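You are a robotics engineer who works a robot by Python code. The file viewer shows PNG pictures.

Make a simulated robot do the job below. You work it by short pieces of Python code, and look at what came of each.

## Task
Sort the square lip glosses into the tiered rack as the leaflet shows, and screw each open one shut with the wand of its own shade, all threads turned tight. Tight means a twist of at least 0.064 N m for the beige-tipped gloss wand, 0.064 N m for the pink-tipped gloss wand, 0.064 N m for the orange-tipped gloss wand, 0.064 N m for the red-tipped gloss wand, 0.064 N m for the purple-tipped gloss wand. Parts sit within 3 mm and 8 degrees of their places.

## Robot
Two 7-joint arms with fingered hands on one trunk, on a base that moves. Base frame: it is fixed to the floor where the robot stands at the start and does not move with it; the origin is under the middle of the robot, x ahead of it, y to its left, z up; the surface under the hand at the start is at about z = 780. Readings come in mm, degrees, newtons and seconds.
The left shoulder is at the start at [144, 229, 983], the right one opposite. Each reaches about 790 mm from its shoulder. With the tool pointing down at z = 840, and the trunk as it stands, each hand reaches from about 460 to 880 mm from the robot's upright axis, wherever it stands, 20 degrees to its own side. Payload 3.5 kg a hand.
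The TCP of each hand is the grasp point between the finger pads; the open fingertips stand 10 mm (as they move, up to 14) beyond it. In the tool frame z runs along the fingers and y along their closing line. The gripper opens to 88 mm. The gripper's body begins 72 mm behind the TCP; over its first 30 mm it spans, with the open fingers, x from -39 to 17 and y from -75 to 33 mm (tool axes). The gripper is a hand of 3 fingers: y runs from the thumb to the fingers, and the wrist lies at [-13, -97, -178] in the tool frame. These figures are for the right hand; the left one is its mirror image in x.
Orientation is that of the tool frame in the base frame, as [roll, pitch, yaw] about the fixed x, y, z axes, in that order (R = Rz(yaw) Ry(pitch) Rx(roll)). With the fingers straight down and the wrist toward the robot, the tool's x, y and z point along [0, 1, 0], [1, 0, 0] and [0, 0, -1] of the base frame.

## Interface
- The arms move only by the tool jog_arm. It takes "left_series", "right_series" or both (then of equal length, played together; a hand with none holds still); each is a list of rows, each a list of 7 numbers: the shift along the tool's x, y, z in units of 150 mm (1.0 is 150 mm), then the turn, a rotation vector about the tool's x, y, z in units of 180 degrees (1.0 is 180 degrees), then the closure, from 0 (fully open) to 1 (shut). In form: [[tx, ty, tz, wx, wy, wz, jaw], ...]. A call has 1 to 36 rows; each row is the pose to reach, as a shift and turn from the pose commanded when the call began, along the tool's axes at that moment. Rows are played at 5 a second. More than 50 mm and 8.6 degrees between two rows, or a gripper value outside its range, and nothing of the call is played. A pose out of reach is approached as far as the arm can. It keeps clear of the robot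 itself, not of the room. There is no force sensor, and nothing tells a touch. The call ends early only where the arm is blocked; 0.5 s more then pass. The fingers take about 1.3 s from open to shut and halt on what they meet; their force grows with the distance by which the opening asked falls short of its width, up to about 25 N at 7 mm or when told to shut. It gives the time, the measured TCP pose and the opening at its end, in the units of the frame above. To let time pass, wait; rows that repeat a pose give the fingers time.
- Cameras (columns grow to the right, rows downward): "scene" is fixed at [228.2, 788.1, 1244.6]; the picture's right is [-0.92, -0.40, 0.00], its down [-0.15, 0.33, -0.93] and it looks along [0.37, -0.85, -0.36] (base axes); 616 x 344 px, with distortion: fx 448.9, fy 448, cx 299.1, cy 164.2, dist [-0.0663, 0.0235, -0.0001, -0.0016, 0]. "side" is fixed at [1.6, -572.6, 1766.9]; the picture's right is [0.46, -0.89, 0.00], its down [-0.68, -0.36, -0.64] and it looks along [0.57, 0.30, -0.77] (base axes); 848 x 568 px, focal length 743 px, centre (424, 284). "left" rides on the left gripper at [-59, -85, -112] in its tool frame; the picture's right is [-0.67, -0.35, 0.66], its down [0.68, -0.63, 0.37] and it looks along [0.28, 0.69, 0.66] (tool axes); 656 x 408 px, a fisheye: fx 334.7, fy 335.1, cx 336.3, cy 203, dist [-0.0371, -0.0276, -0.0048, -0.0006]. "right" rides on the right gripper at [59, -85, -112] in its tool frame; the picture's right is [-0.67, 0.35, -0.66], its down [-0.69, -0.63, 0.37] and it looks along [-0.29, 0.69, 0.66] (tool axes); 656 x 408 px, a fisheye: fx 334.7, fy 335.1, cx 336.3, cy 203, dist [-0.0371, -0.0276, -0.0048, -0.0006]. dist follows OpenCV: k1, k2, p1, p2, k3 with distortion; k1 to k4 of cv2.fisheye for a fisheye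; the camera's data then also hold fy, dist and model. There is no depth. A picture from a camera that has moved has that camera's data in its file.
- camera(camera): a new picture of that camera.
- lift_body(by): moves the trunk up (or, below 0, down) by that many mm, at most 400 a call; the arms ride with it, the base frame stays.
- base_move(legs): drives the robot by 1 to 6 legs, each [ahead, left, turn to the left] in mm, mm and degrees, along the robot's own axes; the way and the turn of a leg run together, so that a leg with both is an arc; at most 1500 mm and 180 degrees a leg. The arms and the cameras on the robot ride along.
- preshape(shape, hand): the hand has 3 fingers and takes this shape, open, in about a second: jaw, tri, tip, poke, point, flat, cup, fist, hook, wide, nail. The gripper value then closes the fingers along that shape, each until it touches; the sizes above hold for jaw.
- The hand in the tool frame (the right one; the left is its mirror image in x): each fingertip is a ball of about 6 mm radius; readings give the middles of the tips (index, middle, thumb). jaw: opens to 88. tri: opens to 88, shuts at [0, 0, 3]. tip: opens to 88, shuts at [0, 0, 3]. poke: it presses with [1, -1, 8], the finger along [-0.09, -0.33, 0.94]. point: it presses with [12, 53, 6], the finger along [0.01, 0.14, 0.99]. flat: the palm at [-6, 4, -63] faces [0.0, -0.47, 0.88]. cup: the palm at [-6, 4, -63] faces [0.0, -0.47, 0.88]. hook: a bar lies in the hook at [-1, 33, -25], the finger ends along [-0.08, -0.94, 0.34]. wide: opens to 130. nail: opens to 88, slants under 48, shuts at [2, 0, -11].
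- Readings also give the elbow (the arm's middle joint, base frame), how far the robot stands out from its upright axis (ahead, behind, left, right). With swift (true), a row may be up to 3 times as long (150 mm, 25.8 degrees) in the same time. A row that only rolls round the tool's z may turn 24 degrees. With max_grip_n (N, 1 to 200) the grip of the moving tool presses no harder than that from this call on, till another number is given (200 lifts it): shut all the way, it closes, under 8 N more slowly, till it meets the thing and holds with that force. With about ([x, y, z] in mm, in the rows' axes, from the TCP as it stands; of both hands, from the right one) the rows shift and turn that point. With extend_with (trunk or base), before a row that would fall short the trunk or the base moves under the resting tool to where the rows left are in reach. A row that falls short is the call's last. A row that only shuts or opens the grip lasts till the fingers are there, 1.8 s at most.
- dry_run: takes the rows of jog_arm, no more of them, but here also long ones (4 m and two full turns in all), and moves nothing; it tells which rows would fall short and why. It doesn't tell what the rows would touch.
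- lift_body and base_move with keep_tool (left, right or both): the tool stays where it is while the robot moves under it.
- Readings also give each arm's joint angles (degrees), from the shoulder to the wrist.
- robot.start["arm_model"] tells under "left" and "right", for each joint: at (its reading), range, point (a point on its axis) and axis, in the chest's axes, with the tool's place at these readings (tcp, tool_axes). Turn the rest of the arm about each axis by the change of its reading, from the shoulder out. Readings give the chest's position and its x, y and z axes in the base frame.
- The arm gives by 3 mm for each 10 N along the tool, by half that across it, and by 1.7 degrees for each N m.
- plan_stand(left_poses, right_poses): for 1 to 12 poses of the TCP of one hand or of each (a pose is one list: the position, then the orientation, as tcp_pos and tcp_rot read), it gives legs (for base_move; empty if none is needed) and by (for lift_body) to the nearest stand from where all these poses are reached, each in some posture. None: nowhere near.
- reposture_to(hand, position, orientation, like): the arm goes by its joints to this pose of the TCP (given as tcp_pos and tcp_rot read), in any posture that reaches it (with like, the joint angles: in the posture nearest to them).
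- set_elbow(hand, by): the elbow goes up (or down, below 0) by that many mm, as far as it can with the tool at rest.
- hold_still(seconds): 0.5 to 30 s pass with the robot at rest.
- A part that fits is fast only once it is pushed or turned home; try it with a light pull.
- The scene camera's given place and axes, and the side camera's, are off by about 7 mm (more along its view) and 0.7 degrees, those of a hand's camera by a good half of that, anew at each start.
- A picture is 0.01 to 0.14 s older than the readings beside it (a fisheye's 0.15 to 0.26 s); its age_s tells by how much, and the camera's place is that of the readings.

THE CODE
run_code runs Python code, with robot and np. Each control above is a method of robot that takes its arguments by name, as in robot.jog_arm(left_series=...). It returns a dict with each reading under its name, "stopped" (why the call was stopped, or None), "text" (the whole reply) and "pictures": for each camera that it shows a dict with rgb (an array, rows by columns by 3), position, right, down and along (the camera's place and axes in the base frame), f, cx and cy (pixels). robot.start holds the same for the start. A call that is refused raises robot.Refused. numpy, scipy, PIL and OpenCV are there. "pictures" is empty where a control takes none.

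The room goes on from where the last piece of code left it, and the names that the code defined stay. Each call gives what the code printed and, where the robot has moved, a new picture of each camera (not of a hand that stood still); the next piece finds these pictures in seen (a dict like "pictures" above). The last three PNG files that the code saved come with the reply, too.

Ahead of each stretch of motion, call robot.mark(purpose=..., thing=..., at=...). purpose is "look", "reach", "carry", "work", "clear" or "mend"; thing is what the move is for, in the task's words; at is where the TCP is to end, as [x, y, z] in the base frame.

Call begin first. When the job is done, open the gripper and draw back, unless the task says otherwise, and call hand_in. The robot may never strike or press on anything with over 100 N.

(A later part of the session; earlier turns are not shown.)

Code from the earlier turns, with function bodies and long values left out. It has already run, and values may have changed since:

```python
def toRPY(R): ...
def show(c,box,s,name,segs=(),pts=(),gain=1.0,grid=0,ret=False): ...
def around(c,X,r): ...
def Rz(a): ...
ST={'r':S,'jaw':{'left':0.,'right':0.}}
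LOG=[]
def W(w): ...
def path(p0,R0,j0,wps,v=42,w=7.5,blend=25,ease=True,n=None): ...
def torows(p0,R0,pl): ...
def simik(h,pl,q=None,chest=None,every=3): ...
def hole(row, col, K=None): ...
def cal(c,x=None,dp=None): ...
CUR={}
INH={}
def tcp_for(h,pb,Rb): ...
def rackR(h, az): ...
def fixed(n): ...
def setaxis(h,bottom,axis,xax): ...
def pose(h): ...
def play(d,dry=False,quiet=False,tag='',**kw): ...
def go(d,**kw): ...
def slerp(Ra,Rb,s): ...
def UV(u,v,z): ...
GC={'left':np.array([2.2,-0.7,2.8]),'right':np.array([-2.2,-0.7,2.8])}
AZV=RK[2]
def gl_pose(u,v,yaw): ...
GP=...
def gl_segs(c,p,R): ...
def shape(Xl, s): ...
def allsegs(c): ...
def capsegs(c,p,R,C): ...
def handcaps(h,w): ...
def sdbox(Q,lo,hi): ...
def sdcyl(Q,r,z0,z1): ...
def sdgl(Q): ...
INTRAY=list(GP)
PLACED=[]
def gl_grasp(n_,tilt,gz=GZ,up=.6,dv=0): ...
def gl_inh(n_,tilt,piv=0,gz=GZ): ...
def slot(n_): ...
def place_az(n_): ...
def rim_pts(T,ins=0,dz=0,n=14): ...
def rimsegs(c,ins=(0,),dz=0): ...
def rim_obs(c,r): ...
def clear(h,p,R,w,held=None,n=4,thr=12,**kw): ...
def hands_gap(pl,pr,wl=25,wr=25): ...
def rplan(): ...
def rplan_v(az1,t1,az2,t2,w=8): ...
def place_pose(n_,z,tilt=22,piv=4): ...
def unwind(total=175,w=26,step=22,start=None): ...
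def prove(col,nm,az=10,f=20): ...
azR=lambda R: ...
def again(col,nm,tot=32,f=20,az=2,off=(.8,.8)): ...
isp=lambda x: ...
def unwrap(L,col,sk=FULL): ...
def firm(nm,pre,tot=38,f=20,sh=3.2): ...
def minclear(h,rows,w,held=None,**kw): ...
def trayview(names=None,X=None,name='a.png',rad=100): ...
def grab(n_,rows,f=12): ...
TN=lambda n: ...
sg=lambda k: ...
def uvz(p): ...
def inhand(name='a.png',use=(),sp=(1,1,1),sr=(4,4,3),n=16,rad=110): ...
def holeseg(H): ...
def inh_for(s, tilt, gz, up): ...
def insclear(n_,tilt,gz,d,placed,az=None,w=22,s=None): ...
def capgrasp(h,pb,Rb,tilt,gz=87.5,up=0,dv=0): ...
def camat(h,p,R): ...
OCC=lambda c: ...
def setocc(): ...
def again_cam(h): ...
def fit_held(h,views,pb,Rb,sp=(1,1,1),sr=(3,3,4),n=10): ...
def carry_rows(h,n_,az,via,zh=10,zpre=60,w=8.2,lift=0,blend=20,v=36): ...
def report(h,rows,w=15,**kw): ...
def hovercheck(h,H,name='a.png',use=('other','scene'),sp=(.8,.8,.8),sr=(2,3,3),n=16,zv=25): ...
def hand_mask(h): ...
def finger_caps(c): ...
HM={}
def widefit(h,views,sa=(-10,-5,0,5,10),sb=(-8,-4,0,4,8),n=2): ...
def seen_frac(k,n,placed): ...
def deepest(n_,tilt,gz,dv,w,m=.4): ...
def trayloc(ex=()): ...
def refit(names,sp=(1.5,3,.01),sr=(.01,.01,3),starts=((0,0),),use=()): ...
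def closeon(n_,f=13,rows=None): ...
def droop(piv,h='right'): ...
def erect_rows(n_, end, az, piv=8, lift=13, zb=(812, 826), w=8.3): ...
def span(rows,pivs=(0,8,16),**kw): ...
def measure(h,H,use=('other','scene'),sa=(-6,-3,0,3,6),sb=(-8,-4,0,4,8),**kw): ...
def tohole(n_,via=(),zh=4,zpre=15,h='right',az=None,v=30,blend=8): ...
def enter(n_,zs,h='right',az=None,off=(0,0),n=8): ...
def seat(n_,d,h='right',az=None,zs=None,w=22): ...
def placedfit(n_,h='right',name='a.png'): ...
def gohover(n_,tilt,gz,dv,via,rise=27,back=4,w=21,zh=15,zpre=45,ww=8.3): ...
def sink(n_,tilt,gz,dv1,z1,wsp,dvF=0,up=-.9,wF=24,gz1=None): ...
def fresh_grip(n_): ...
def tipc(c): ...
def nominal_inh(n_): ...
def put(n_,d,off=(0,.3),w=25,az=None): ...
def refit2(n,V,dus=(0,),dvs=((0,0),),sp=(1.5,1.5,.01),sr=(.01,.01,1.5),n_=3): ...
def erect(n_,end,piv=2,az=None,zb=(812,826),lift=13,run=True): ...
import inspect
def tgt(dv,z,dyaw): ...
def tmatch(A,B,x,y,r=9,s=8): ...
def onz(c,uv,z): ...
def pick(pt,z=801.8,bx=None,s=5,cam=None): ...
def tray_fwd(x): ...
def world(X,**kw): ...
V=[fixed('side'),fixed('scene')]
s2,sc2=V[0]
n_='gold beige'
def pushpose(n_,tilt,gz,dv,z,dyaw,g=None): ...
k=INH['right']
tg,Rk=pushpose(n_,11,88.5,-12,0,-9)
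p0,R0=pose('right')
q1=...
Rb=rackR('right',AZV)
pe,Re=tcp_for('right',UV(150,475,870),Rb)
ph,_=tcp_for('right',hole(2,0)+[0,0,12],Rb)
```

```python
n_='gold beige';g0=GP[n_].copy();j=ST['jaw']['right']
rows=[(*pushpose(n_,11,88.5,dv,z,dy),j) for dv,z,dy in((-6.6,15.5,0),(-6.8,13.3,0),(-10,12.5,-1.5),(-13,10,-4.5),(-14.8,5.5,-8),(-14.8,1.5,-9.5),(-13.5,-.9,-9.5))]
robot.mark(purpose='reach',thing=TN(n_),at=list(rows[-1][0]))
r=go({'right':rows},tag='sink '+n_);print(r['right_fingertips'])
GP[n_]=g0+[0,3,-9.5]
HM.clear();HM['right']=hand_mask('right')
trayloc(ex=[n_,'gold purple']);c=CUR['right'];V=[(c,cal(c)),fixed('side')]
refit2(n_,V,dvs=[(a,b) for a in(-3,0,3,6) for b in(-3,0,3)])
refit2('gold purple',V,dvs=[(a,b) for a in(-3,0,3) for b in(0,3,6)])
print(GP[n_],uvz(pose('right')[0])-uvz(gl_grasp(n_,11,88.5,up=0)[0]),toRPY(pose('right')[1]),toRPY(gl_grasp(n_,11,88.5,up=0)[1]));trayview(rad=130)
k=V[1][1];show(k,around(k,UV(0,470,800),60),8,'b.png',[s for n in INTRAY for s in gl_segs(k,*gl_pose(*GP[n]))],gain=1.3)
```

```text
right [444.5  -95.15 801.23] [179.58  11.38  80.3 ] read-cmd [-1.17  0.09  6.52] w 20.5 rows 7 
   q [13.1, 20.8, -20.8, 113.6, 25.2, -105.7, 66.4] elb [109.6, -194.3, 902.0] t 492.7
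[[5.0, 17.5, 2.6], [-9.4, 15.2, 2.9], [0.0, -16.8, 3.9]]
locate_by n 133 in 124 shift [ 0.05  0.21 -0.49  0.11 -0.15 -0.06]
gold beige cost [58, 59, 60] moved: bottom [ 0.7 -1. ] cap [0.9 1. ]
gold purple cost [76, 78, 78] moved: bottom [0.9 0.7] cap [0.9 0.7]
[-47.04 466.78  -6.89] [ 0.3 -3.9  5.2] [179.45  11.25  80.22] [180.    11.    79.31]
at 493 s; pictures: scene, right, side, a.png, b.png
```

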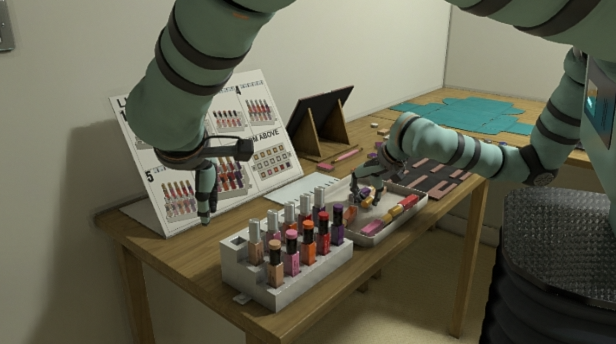

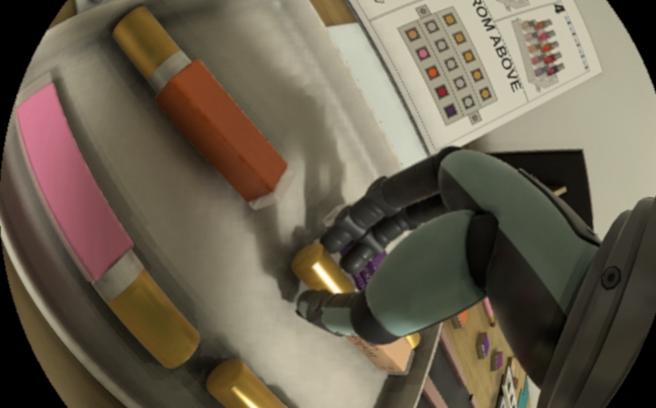

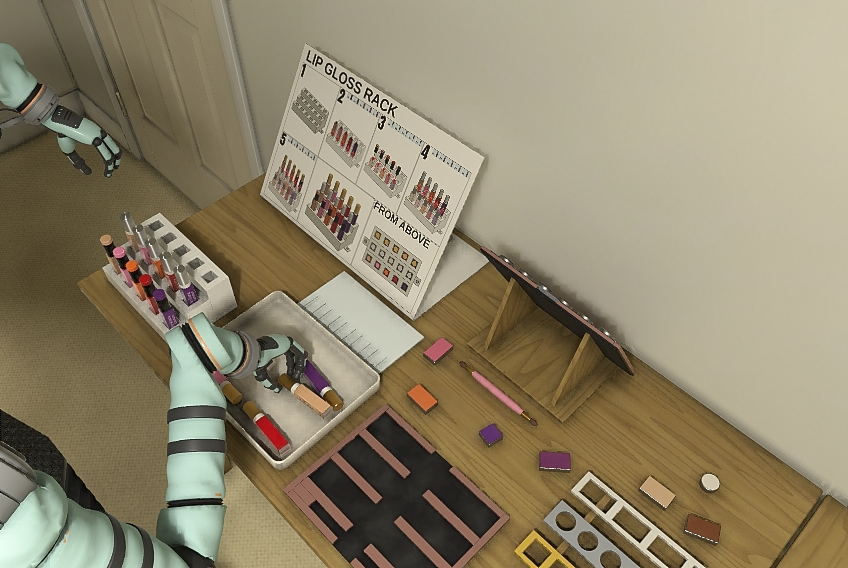

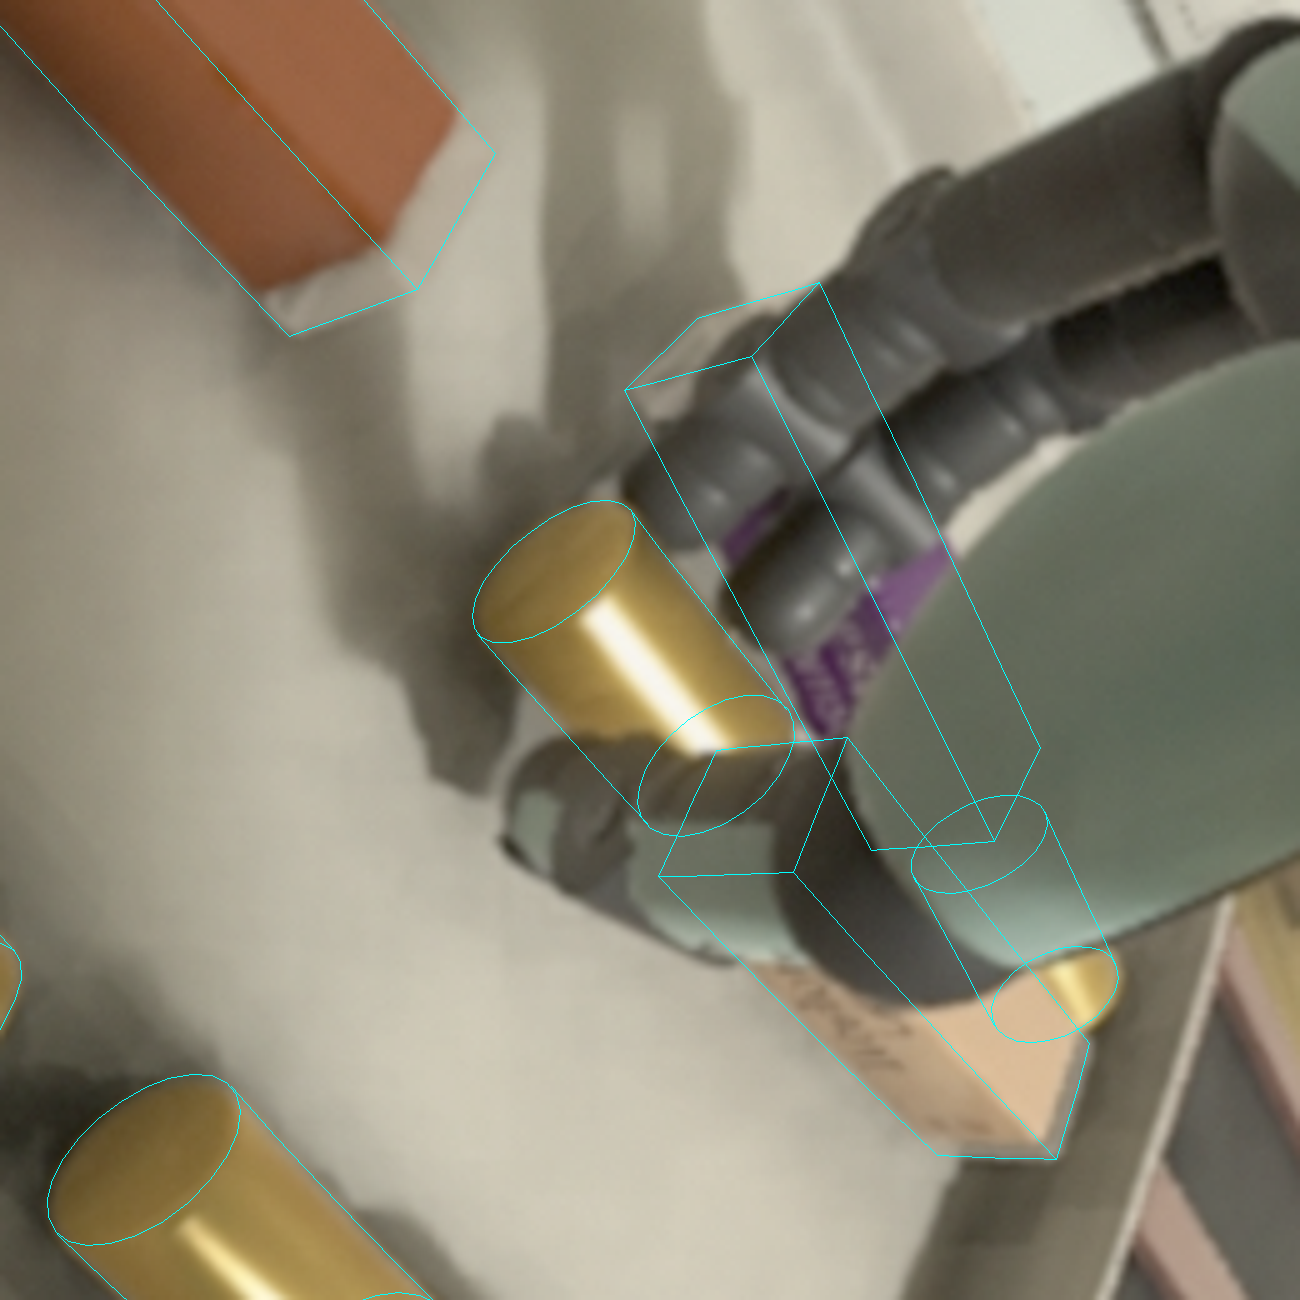

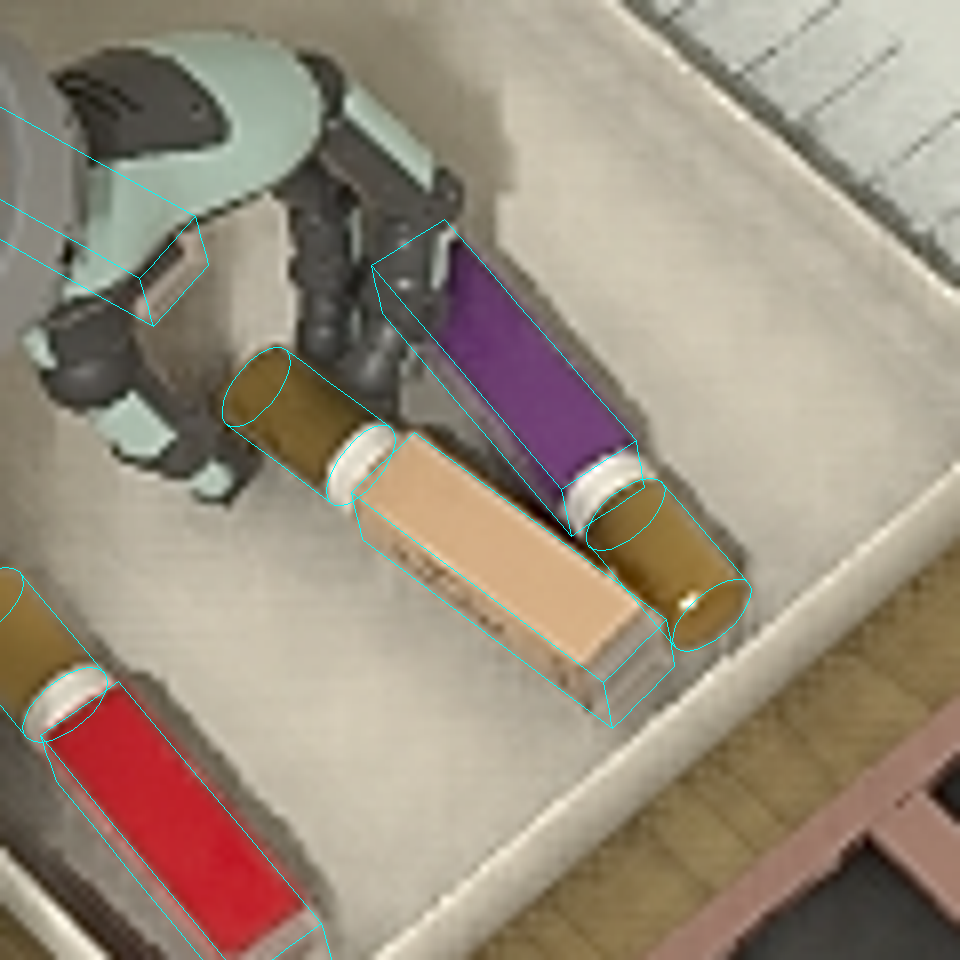

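```python
p,R=pose('right');print(uvz(p),clear('right',p,R,20.5,n=6,thr=9),GP['gold purple'])
for dv in(-1.5,-3,-4.5,-6):
    print(dv,[clear('right',*gl_grasp(n_,11,88.5,up=z,dv=dv),20.5,ex=[n_],n=1,thr=99)[0] for z in(5,2,-.9)])
print(robot.hold_still.__doc__ if 0 else '')
k=fixed('scene')[1];show(k,(300,70,616,260),5,'a.png',gain=1.4)
```

```text
[ 43.9 452.6 800.8] [(-1.5, 'index tip', 'gold beige'), (5.5, 'middle', 'gold purple')] [ 53.77 493.66 185.14]
-1.5 [(3.4, 'middle', 'gold purple'), (1.5, 'middle', 'gold purple'), (0.3, 'middle', 'gold purple')]
-3 [(4.4, 'middle', 'gold purple'), (2.8, 'middle', 'gold purple'), (1.6, 'middle', 'gold purple')]
-4.5 [(5.6, 'middle', 'gold purple'), (4.1, 'middle', 'gold purple'), (3.0, 'middle', 'gold purple')]
-6 [(6.8, 'middle', 'gold purple'), (5.5, 'middle', 'gold purple'), (4.4, 'middle', 'gold purple')]
at 493 s; pictures: a.png
```

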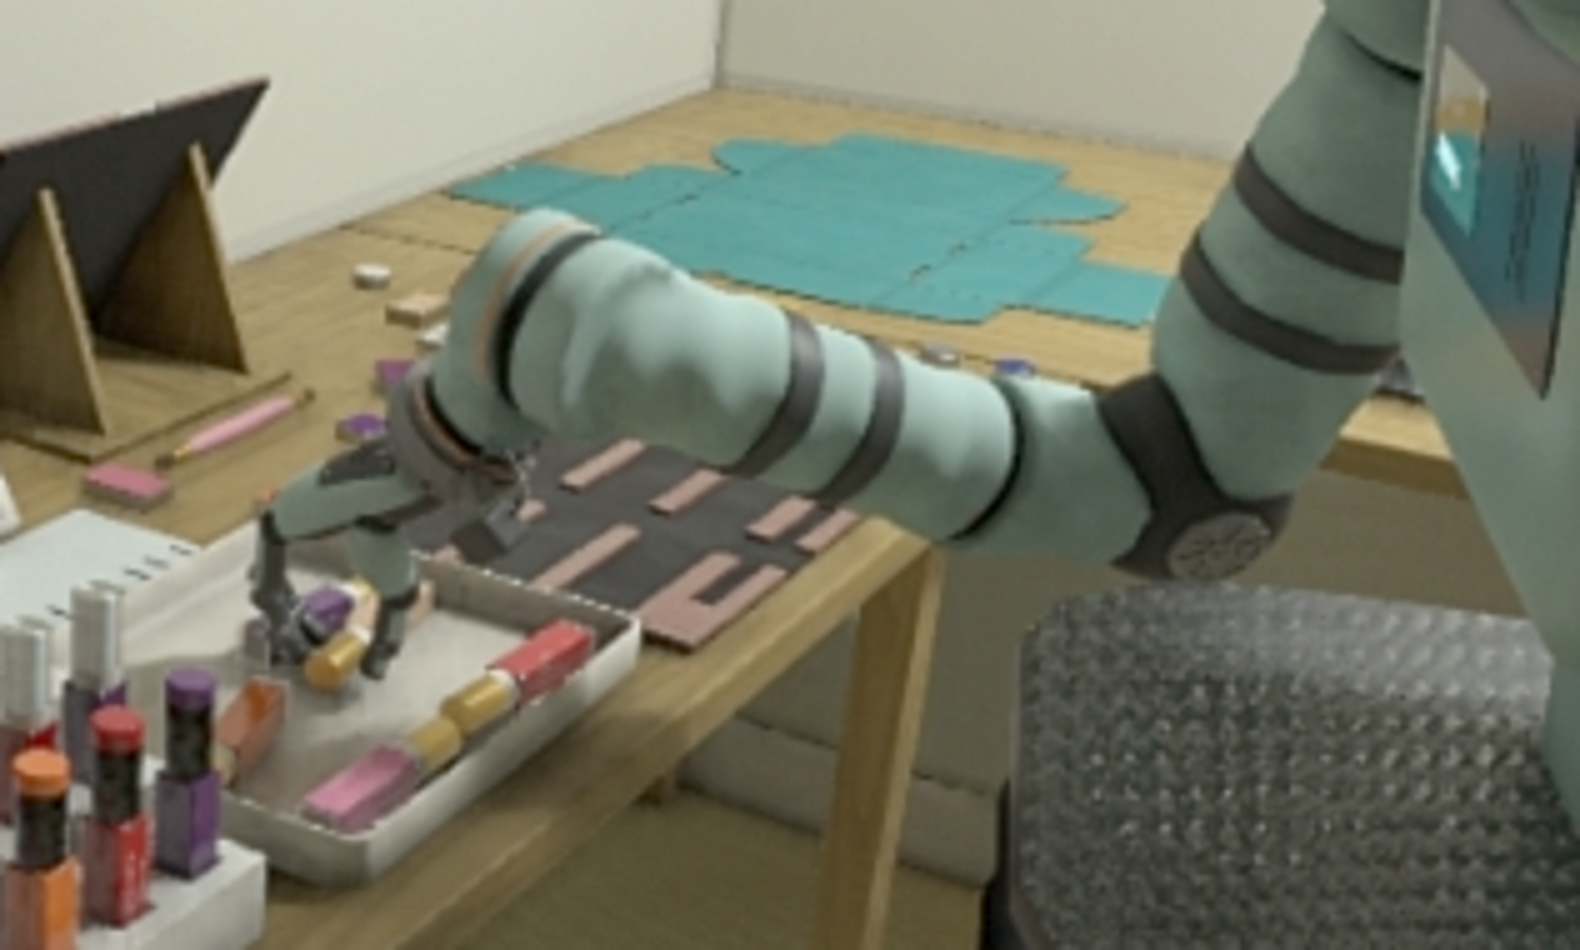

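```python
prev=None
for i,(d,r) in enumerate(LOG):
    if 'right' not in d: continue
    e=np.array(r['right_tcp_pos'])-d['right'][-1][0]
    if prev is not None and np.linalg.norm(prev[1])>3.2: print(prev[0],prev[1],'-> next',i,e,len(d['right']),r['stopped'])
    prev=(i,e)
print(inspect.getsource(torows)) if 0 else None
print(ST['r']['text'][:900])
```

```text
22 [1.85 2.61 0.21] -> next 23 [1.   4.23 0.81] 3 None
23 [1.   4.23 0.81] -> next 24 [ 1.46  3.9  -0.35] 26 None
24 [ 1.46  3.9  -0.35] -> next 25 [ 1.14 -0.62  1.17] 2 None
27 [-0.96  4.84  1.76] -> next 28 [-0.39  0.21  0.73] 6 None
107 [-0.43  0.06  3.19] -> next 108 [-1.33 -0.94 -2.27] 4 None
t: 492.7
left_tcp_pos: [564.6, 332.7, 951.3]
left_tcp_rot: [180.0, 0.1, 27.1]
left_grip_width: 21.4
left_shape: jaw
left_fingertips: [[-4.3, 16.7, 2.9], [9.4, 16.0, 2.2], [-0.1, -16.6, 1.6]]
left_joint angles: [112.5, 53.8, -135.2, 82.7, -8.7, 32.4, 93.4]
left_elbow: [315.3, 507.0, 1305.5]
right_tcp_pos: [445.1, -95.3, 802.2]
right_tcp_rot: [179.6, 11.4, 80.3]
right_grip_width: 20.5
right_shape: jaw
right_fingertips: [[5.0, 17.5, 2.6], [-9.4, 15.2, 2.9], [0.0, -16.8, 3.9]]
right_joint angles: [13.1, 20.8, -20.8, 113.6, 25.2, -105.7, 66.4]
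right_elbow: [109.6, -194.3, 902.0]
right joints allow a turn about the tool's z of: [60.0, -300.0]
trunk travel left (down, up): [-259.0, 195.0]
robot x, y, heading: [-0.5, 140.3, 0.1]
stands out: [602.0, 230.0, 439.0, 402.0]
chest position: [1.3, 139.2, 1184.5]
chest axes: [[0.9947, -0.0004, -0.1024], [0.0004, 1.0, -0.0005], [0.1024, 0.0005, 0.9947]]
at 493 s; pictures: none, as the robot has not moved
```

```python
BASE={}
src=inspect.getsource(play).replace("P0[h]=pose(h);","P0[h]=BASE.get(h) or pose(h);").replace("ST['r']=r;LOG","ST['r']=r;BASE.clear();LOG")
exec(src)
BASE['right']=LOG[-1][0]['right'][-1][:2]
j=ST['jaw']['right']
rows=[(*pushpose(n_,11,88.5,dv,z,dy),j) for dv,z,dy in((-3.6,6,-.5),(-7.6,5.6,-2.5),(-7.6,5.6,-2.8),(-4.2,5,-2.8),(-4.1,2,-2.8),(-4.1,-.9,-2.8))]
r=go({'right':rows},tag='sink2 '+n_);print(r['right_fingertips'])
GP[n_]=GP[n_]+[0,.8,-2.8]
HM.clear();HM['right']=hand_mask('right')
trayloc(ex=[n_,'gold purple']);c=CUR['right'];V=[(c,cal(c)),fixed('side')]
refit2(n_,V,dvs=[(a,b) for a in(-2,0,2) for b in(-3,0,3)])
refit2('gold purple',V,dvs=[(a,b) for a in(-2,0,2) for b in(0,2)])
print(GP[n_],uvz(pose('right')[0])-uvz(gl_grasp(n_,11,88.5,up=0)[0]),toRPY(pose('right')[1]),toRPY(gl_grasp(n_,11,88.5,up=0)[1]));trayview(rad=130)
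```

```text
right [443.72 -95.54 794.76] [179.93  11.06  81.94] read-cmd [-1.48  0.05  0.14] w 20.9 rows 6 
   q [12.5, 21.7, -21.0, 113.7, 25.7, -103.9, 65.1] elb [106.5, -199.9, 902.1] t 494.3
[[5.0, 17.5, 2.6], [-9.2, 16.3, 2.9], [0.0, -16.8, 3.9]]
locate_by n 129 in 114 shift [ 0.3  -0.05  0.22  0.15 -0.2  -0.05]
gold beige cost [57, 57, 59] moved: bottom [ 0.3 -0.7] cap [ 0.3 -0.4]
gold purple cost [83, 83, 89] moved: bottom [-0.4  7.1] cap [0.4 1.2]
[-46.77 466.84  -9.49] [ 0.  -0.2 -0.6] [179.75  10.88  81.85] [180.   11.   81.9]
at 494 s; pictures: scene, right, side, a.png
```

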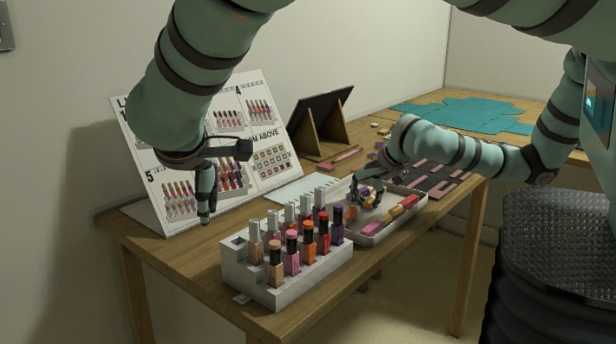

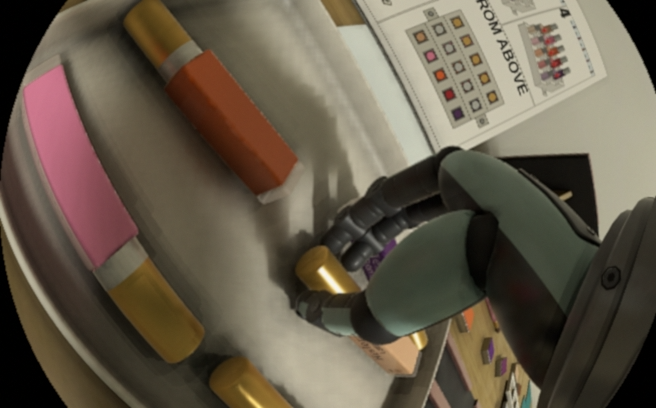

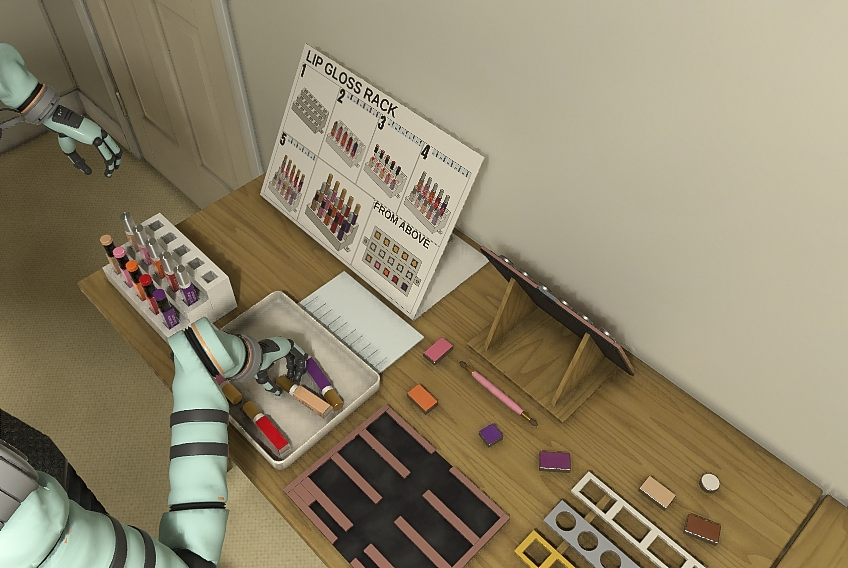

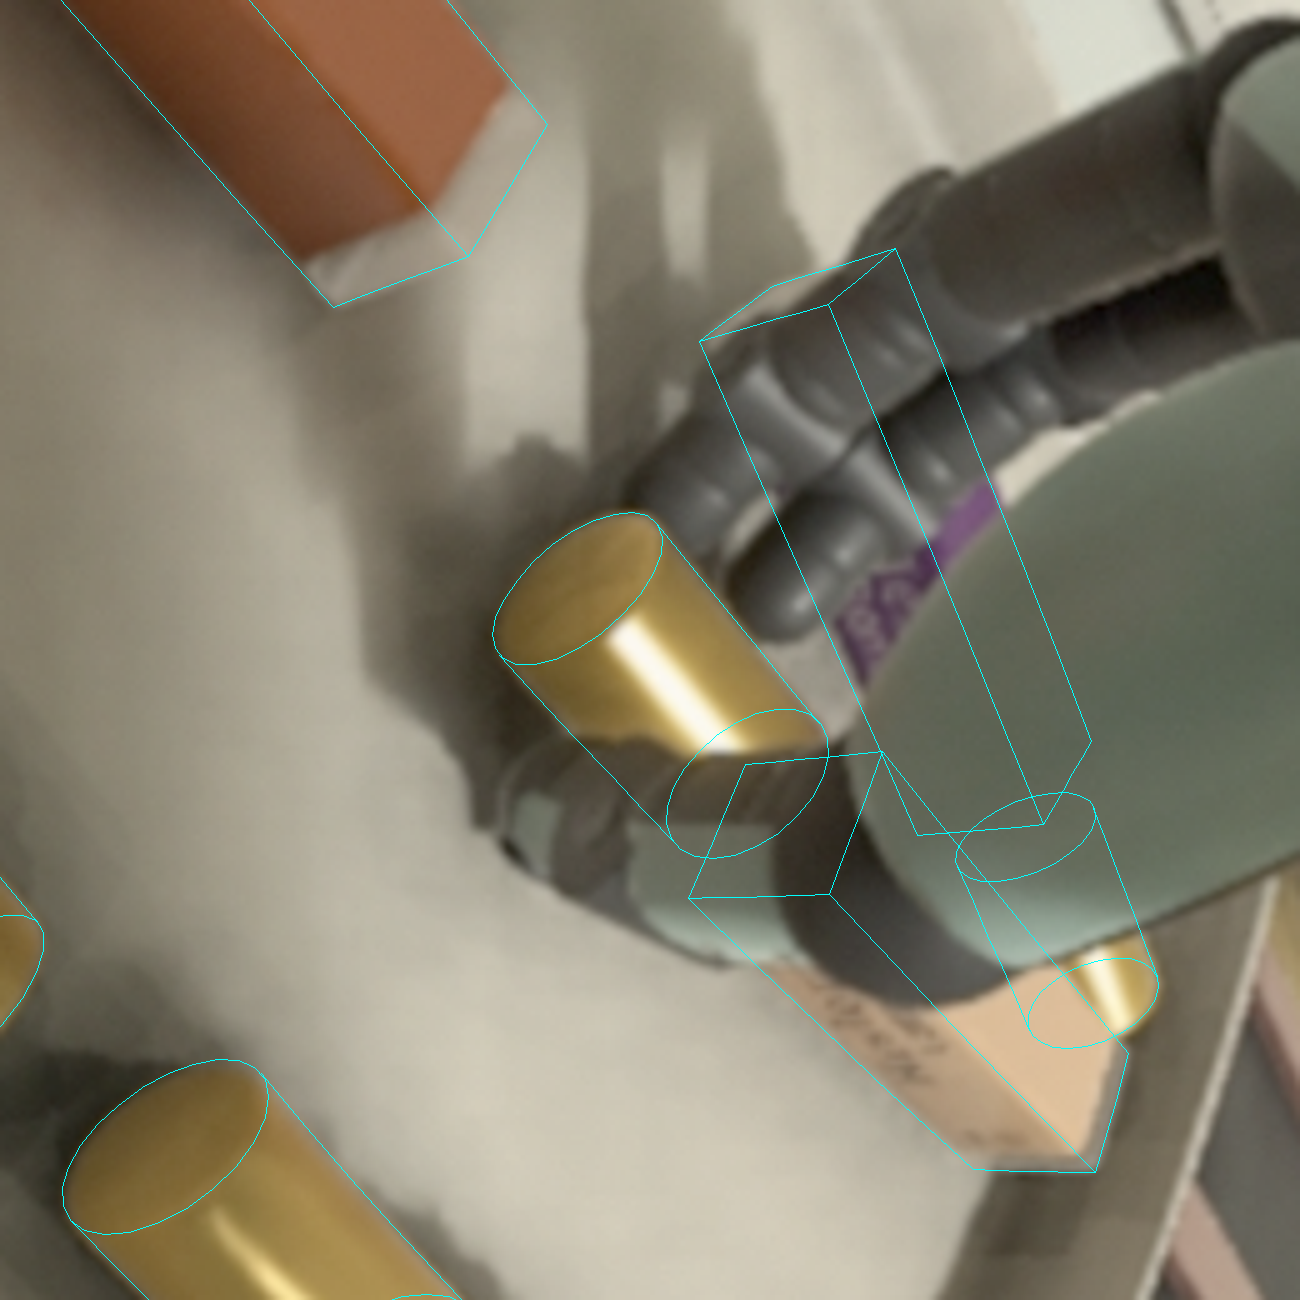

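```python
closeon(n_);print(INH['right'])
```

```text
right [443.78 -95.47 794.93] [179.8   11.    81.81] read-cmd [-1.5  -0.21 -0.21] w 13.2 rows 1 
   q [12.4, 21.7, -21.0, 113.7, 25.7, -103.9, 65.1] elb [106.5, -199.9, 902.1] t 495.2
[[4.7, 11.8, 3.2], [-9.0, 12.9, 2.6], [-0.2, -12.4, 1.9]]
locate_by n 136 in 121 shift [ 0.4  -0.17 -0.01  0.14 -0.13  0.02]
fit n 30/66 in 27 x [ 0.04  0.69  0.04 -1.65  0.04 -2.07] sd [0.28 0.34 0.29 0.31 0.3  0.99] costs [np.float64(42.1), np.float64(42.1), np.float64(42.1), np.float64(42.1)]
in hand [-89.23  -2.61  18.78] axis [ 98.16   2.81 -18.91] xaxis [-18.82  -3.08 -98.16]
pitch 10.9 tips (along, past the axis, side): [[95.5, 2.5, 11.7], [82.2, -0.7, 13.2], [90.3, 0.3, -12.3]]
(array([-89.23,  -2.61,  18.78]), array([[-0.19, -0.03,  0.98],
       [-0.03,  1.  ,  0.03],
       [-0.98, -0.02, -0.19]]))
at 495 s; pictures: scene, right, side, a.png
```

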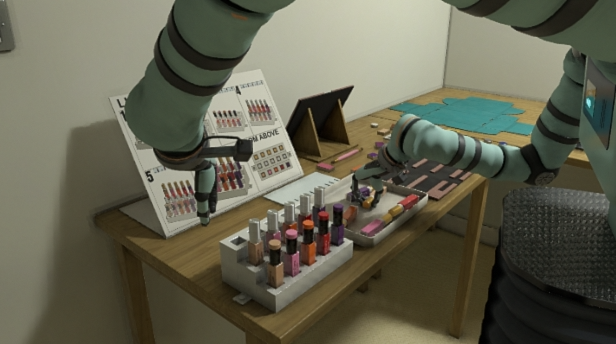

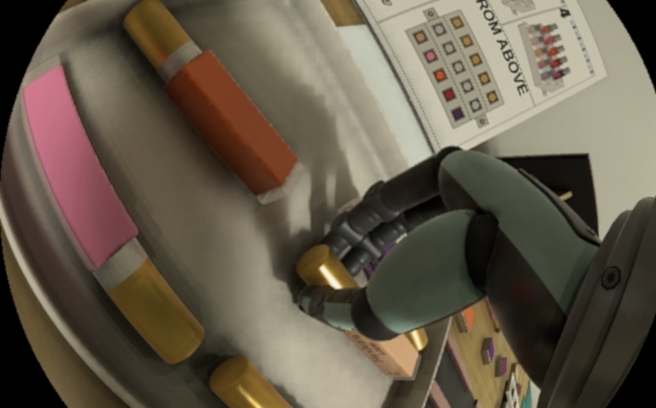

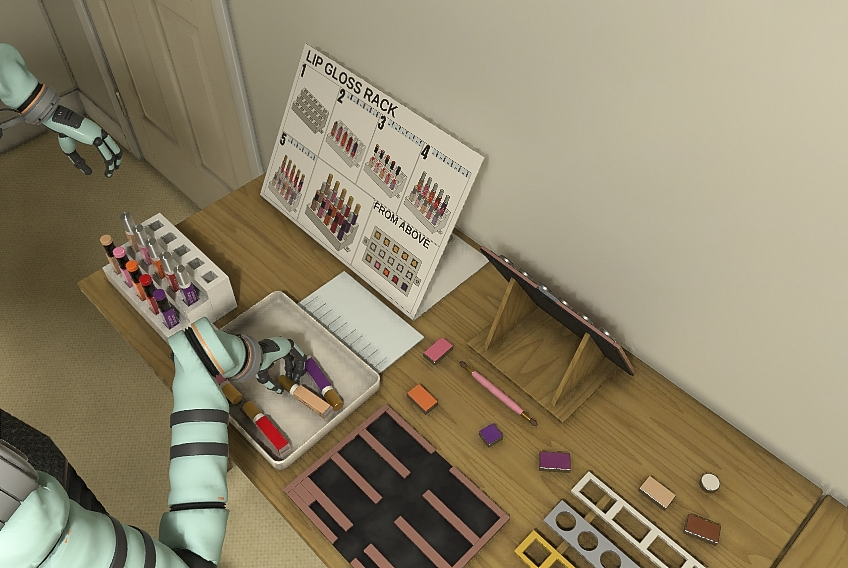

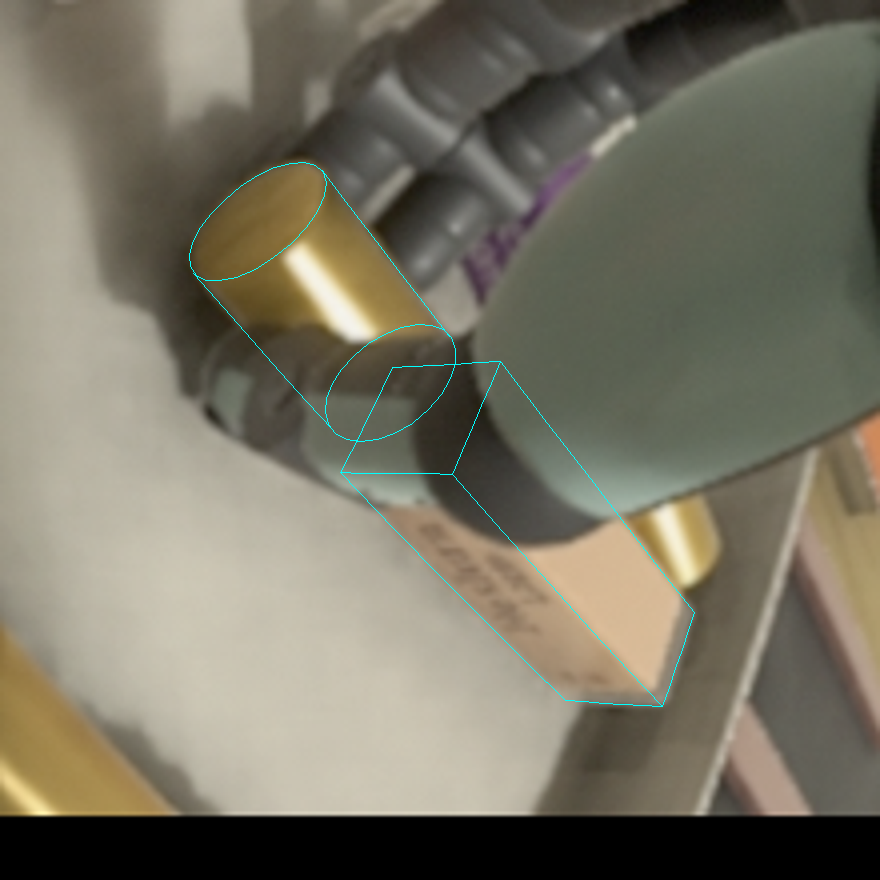

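```python
b,M=INH['right'];setaxis('right',b,M[:,2],[M[0,0],0,M[2,0]])
erect(n_,(200,474,874),zb=(826,840),lift=24)
```

```text
0 ([12.2, 16.4, 21.3, 25.1, 30.4, 37.5, 44.4, 48.9, 55.0, 59.8, 59.5, 35.6, 28.6], (12.2, 'gloss', 'gold purple'))
14 ([2.9, 5.4, 9.5, 12.0, 18.9, 27.1, 35.8, 37.4, 48.5, 56.5, 40.5, 20.5, 17.4], (2.9, 'gloss', 'gold purple'))
0 [444. -95. 798.] [  13.   22.  -21.  113.   26. -103.   65.] 0.0 31 [ 109. -199.  903.]
5 [453. -82. 867.] [  12.   24.   -9.  123.   46. -100.   68.] 0.0 21 [ 106. -215.  908.]
10 [486. -11. 942.] [ 12.  22.  -4. 121.  56. -72.  73.] 0.0 23 [ 108. -207.  905.]
14 [512.  46. 965.] [ 12.  16.  -9. 113.  55. -43.  69.] 0.0 31 [ 107. -173.  894.]
right [511.81  46.44 964.3 ] [173.87 -76.45  78.41] read-cmd [-0.07  0.43 -1.1 ] w 13.4 rows 15 
   q [11.6, 12.4, -7.1, 113.7, 55.2, -47.2, 67.3] elb [102.7, -158.3, 887.0] t 498.7
[[4.7, 11.8, 3.2], [-9.0, 12.9, 2.6], [0.7, -12.8, 2.2]]
locate n 24 in 22 rms px 0.21 shift from first guess [-0.03 -0.65 -0.26 -0.04 -0.    0.03]
[(128, 3, 0), (130, 3, -4), (136, 3, 4), (138, 0, -4), (138, -3, 4)]
in hand [-88.59  -0.46  21.91] axis [ 97.39   1.66 -22.62] xaxis [-22.55  -3.35 -97.37]
locate n 31 in 22 rms px 0.56 shift from first guess [ 0.43  0.44  0.32 -0.08 -0.11  0.11]
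locate n 24 in 22 rms px 0.19 shift from first guess [ 0.03 -0.54 -0.23 -0.03 -0.02  0.05]
fit n 98/198 in 79 x [-0.15  0.21 -0.08 -0.29 -0.29 -0.04] sd [0.35 0.3  0.24 0.28 0.34 1.06] costs [np.float64(125.4), np.float64(125.4), np.float64(125.4), np.float64(125.5)]
in hand [-88.73  -0.72  21.62] axis [ 97.5    2.19 -22.13] xaxis [-22.05  -3.4  -97.48]
pitch 12.8 tips (along, past the axis, side): [[95.4, 2.7, 10.4], [82.2, -0.9, 11.8], [91.2, 0.9, -14.1]]
in rack axes (back,left,up): offset [   5.05 -208.58   15.  ] lean [-0.32  0.72] turn -1.8
at 499 s; pictures: scene, right, side, a.png
```

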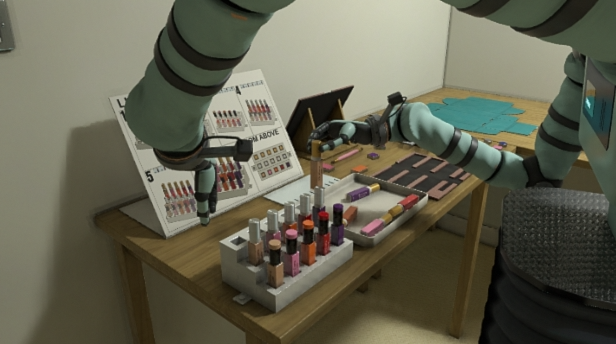

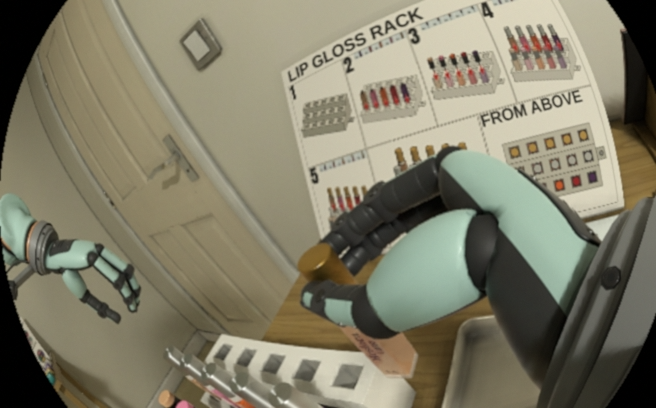

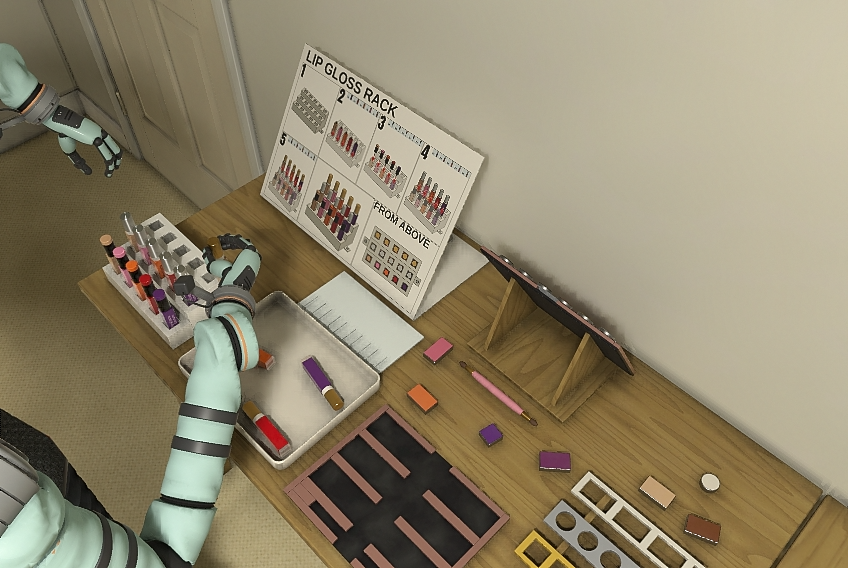

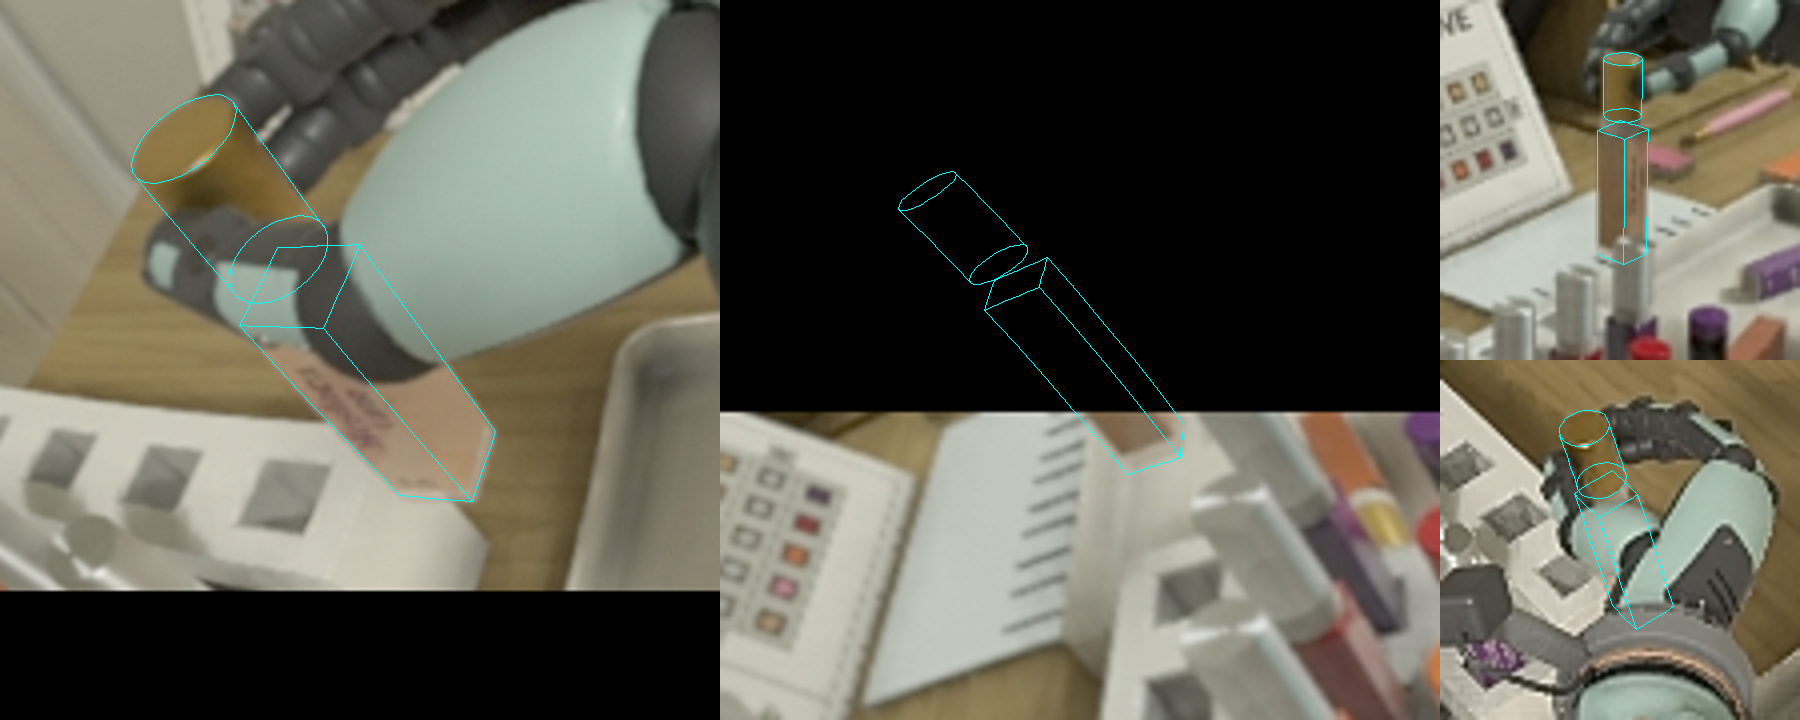

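```python
tohole(n_,via=[(240,474,876)],zpre=16,blend=10,v=38)
```

```text
([19.3, 14.9, 14.8, 14.5, 14.2, 13.8, 12.5], (12.5, 'gloss', 'tier2')) 42
right [569.78 245.67 952.04] [176.08 -77.26  78.26] read-cmd [-1.29 -0.57 -2.59] w 13.0 rows 9 
   q [32.9, -0.6, -26.8, 85.5, 17.4, -31.5, 92.9] elb [201.5, -66.1, 921.5] t 501.5
[[5.4, 12.2, 3.7], [-9.9, 12.5, 2.8], [-0.3, -11.9, 1.4]]
locate n 14 in 10 rms px 0.39 shift from first guess [ 0.07  0.88  0.51  0.2  -0.09  0.07]
locate n 17 in 16 rms px 0.4 shift from first guess [-0.09 -0.14 -0.16 -0.09  0.06  0.14]
fit n 144/198 in 114 x [-0.11  1.22  1.48  0.04 -1.44  0.07] sd [0.2  0.25 0.23 0.22 0.2  0.82] costs [np.float64(99.5), np.float64(99.8), np.float64(100.4), np.float64(100.5)]
in hand [-87.74   0.52  19.14] axis [ 98.02   2.2  -19.67] xaxis [-19.6   -3.23 -98.01]
pitch 11.3 tips (along, past the axis, side): [[94.6, 3.2, 9.6], [79.8, -0.7, 10.2], [88.9, -0.2, -14.4]]
in rack axes (back,left,up): offset [-0.27 -1.08  4.72] lean [0.32 1.16] turn 0.2
[(12, (2.3, 'flange', 'in13')), (15, (-0.5, 'flange', 'in13')), (18, (-3.1, 'flange', 'in13')), (21, (-5.2, 'flange', 'in13')), (24, (-6.5, 'flange', 'in13')), (27, (-7.1, 'flange', 'in13'))]
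at 502 s; pictures: scene, right, side, a.png
```

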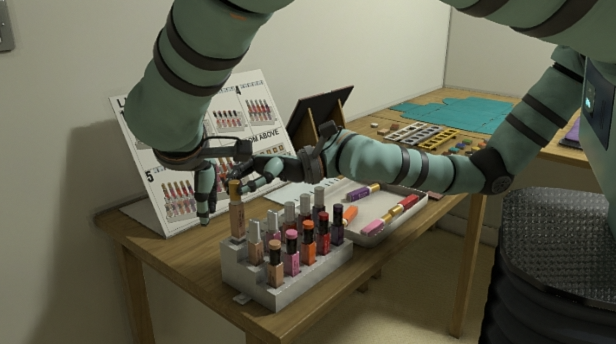

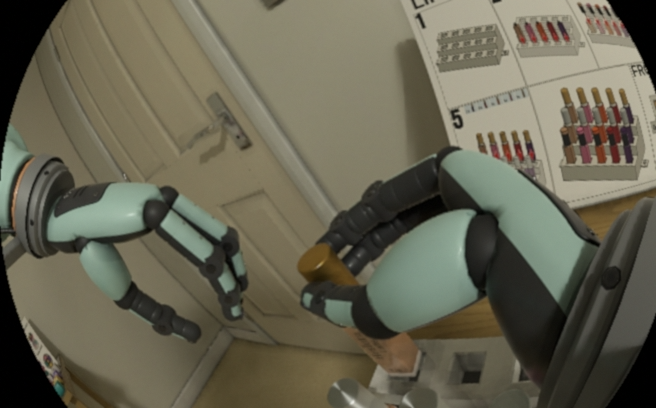

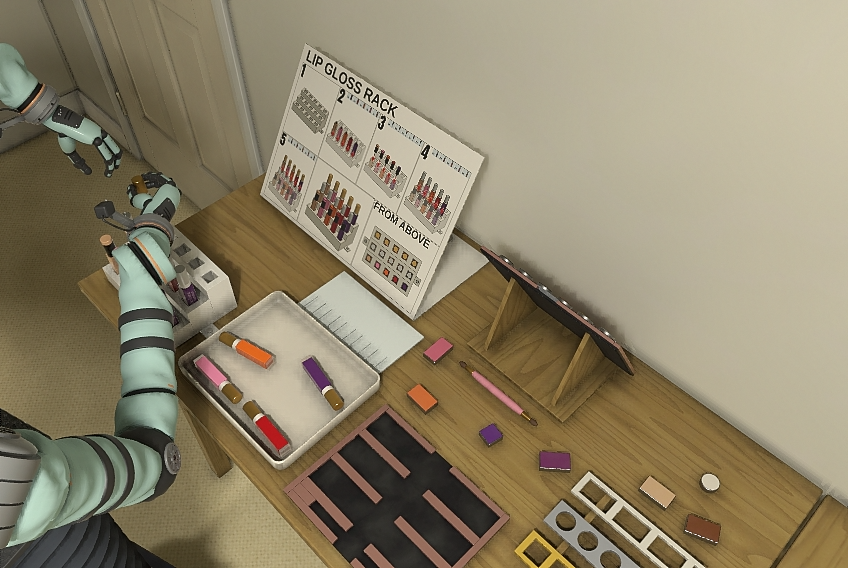

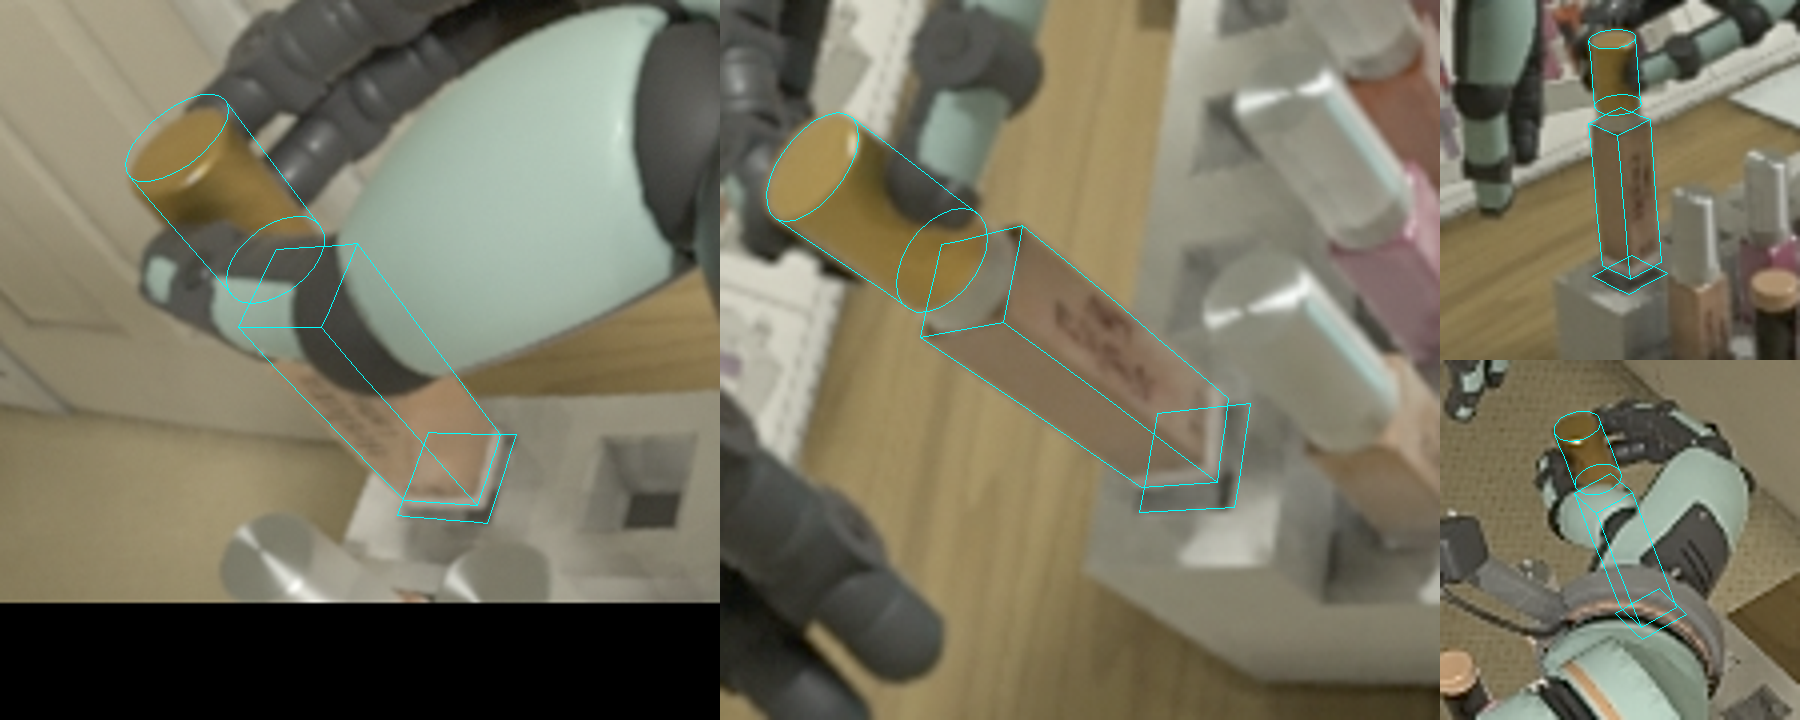

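```python
k=fixed('scene')[1];p,R=pose('right')
ax=np.array([0,-.6,-.8]);b_=np.cross(ax,[1,0,0]);c0=np.array([-12,-54,-120.])
ring=[p+R@(c0+36*(np.cos(a)*np.array([1,0,0])+np.sin(a)*b_)) for a in np.linspace(0,2*np.pi,25)]
tops=[[hole(1,c_)+[8.3*np.cos(a),8.3*np.sin(a),73.6] for a in np.linspace(0,2*np.pi,13)] for c_ in range(5)]
show(k,around(k,UV(290,430,930),55),12,'a.png',[ring]+tops,gain=1.5)
oo=cal(CUR['left']);show(oo,(200,0,656,300),3,'b.png',[ring]+tops,gain=1.5)
print(clear('right',p,R,15,n=4,thr=40),uvz(ring[12]))
```

```text
[(21.3, 'flange', 'in13'), (29.0, 'wrist', 'in14'), (38.8, 'thumb', 'in10'), (39.4, 'flange', 'in12')] [278.2 419.7 931.2]
at 502 s; pictures: a.png, b.png
```

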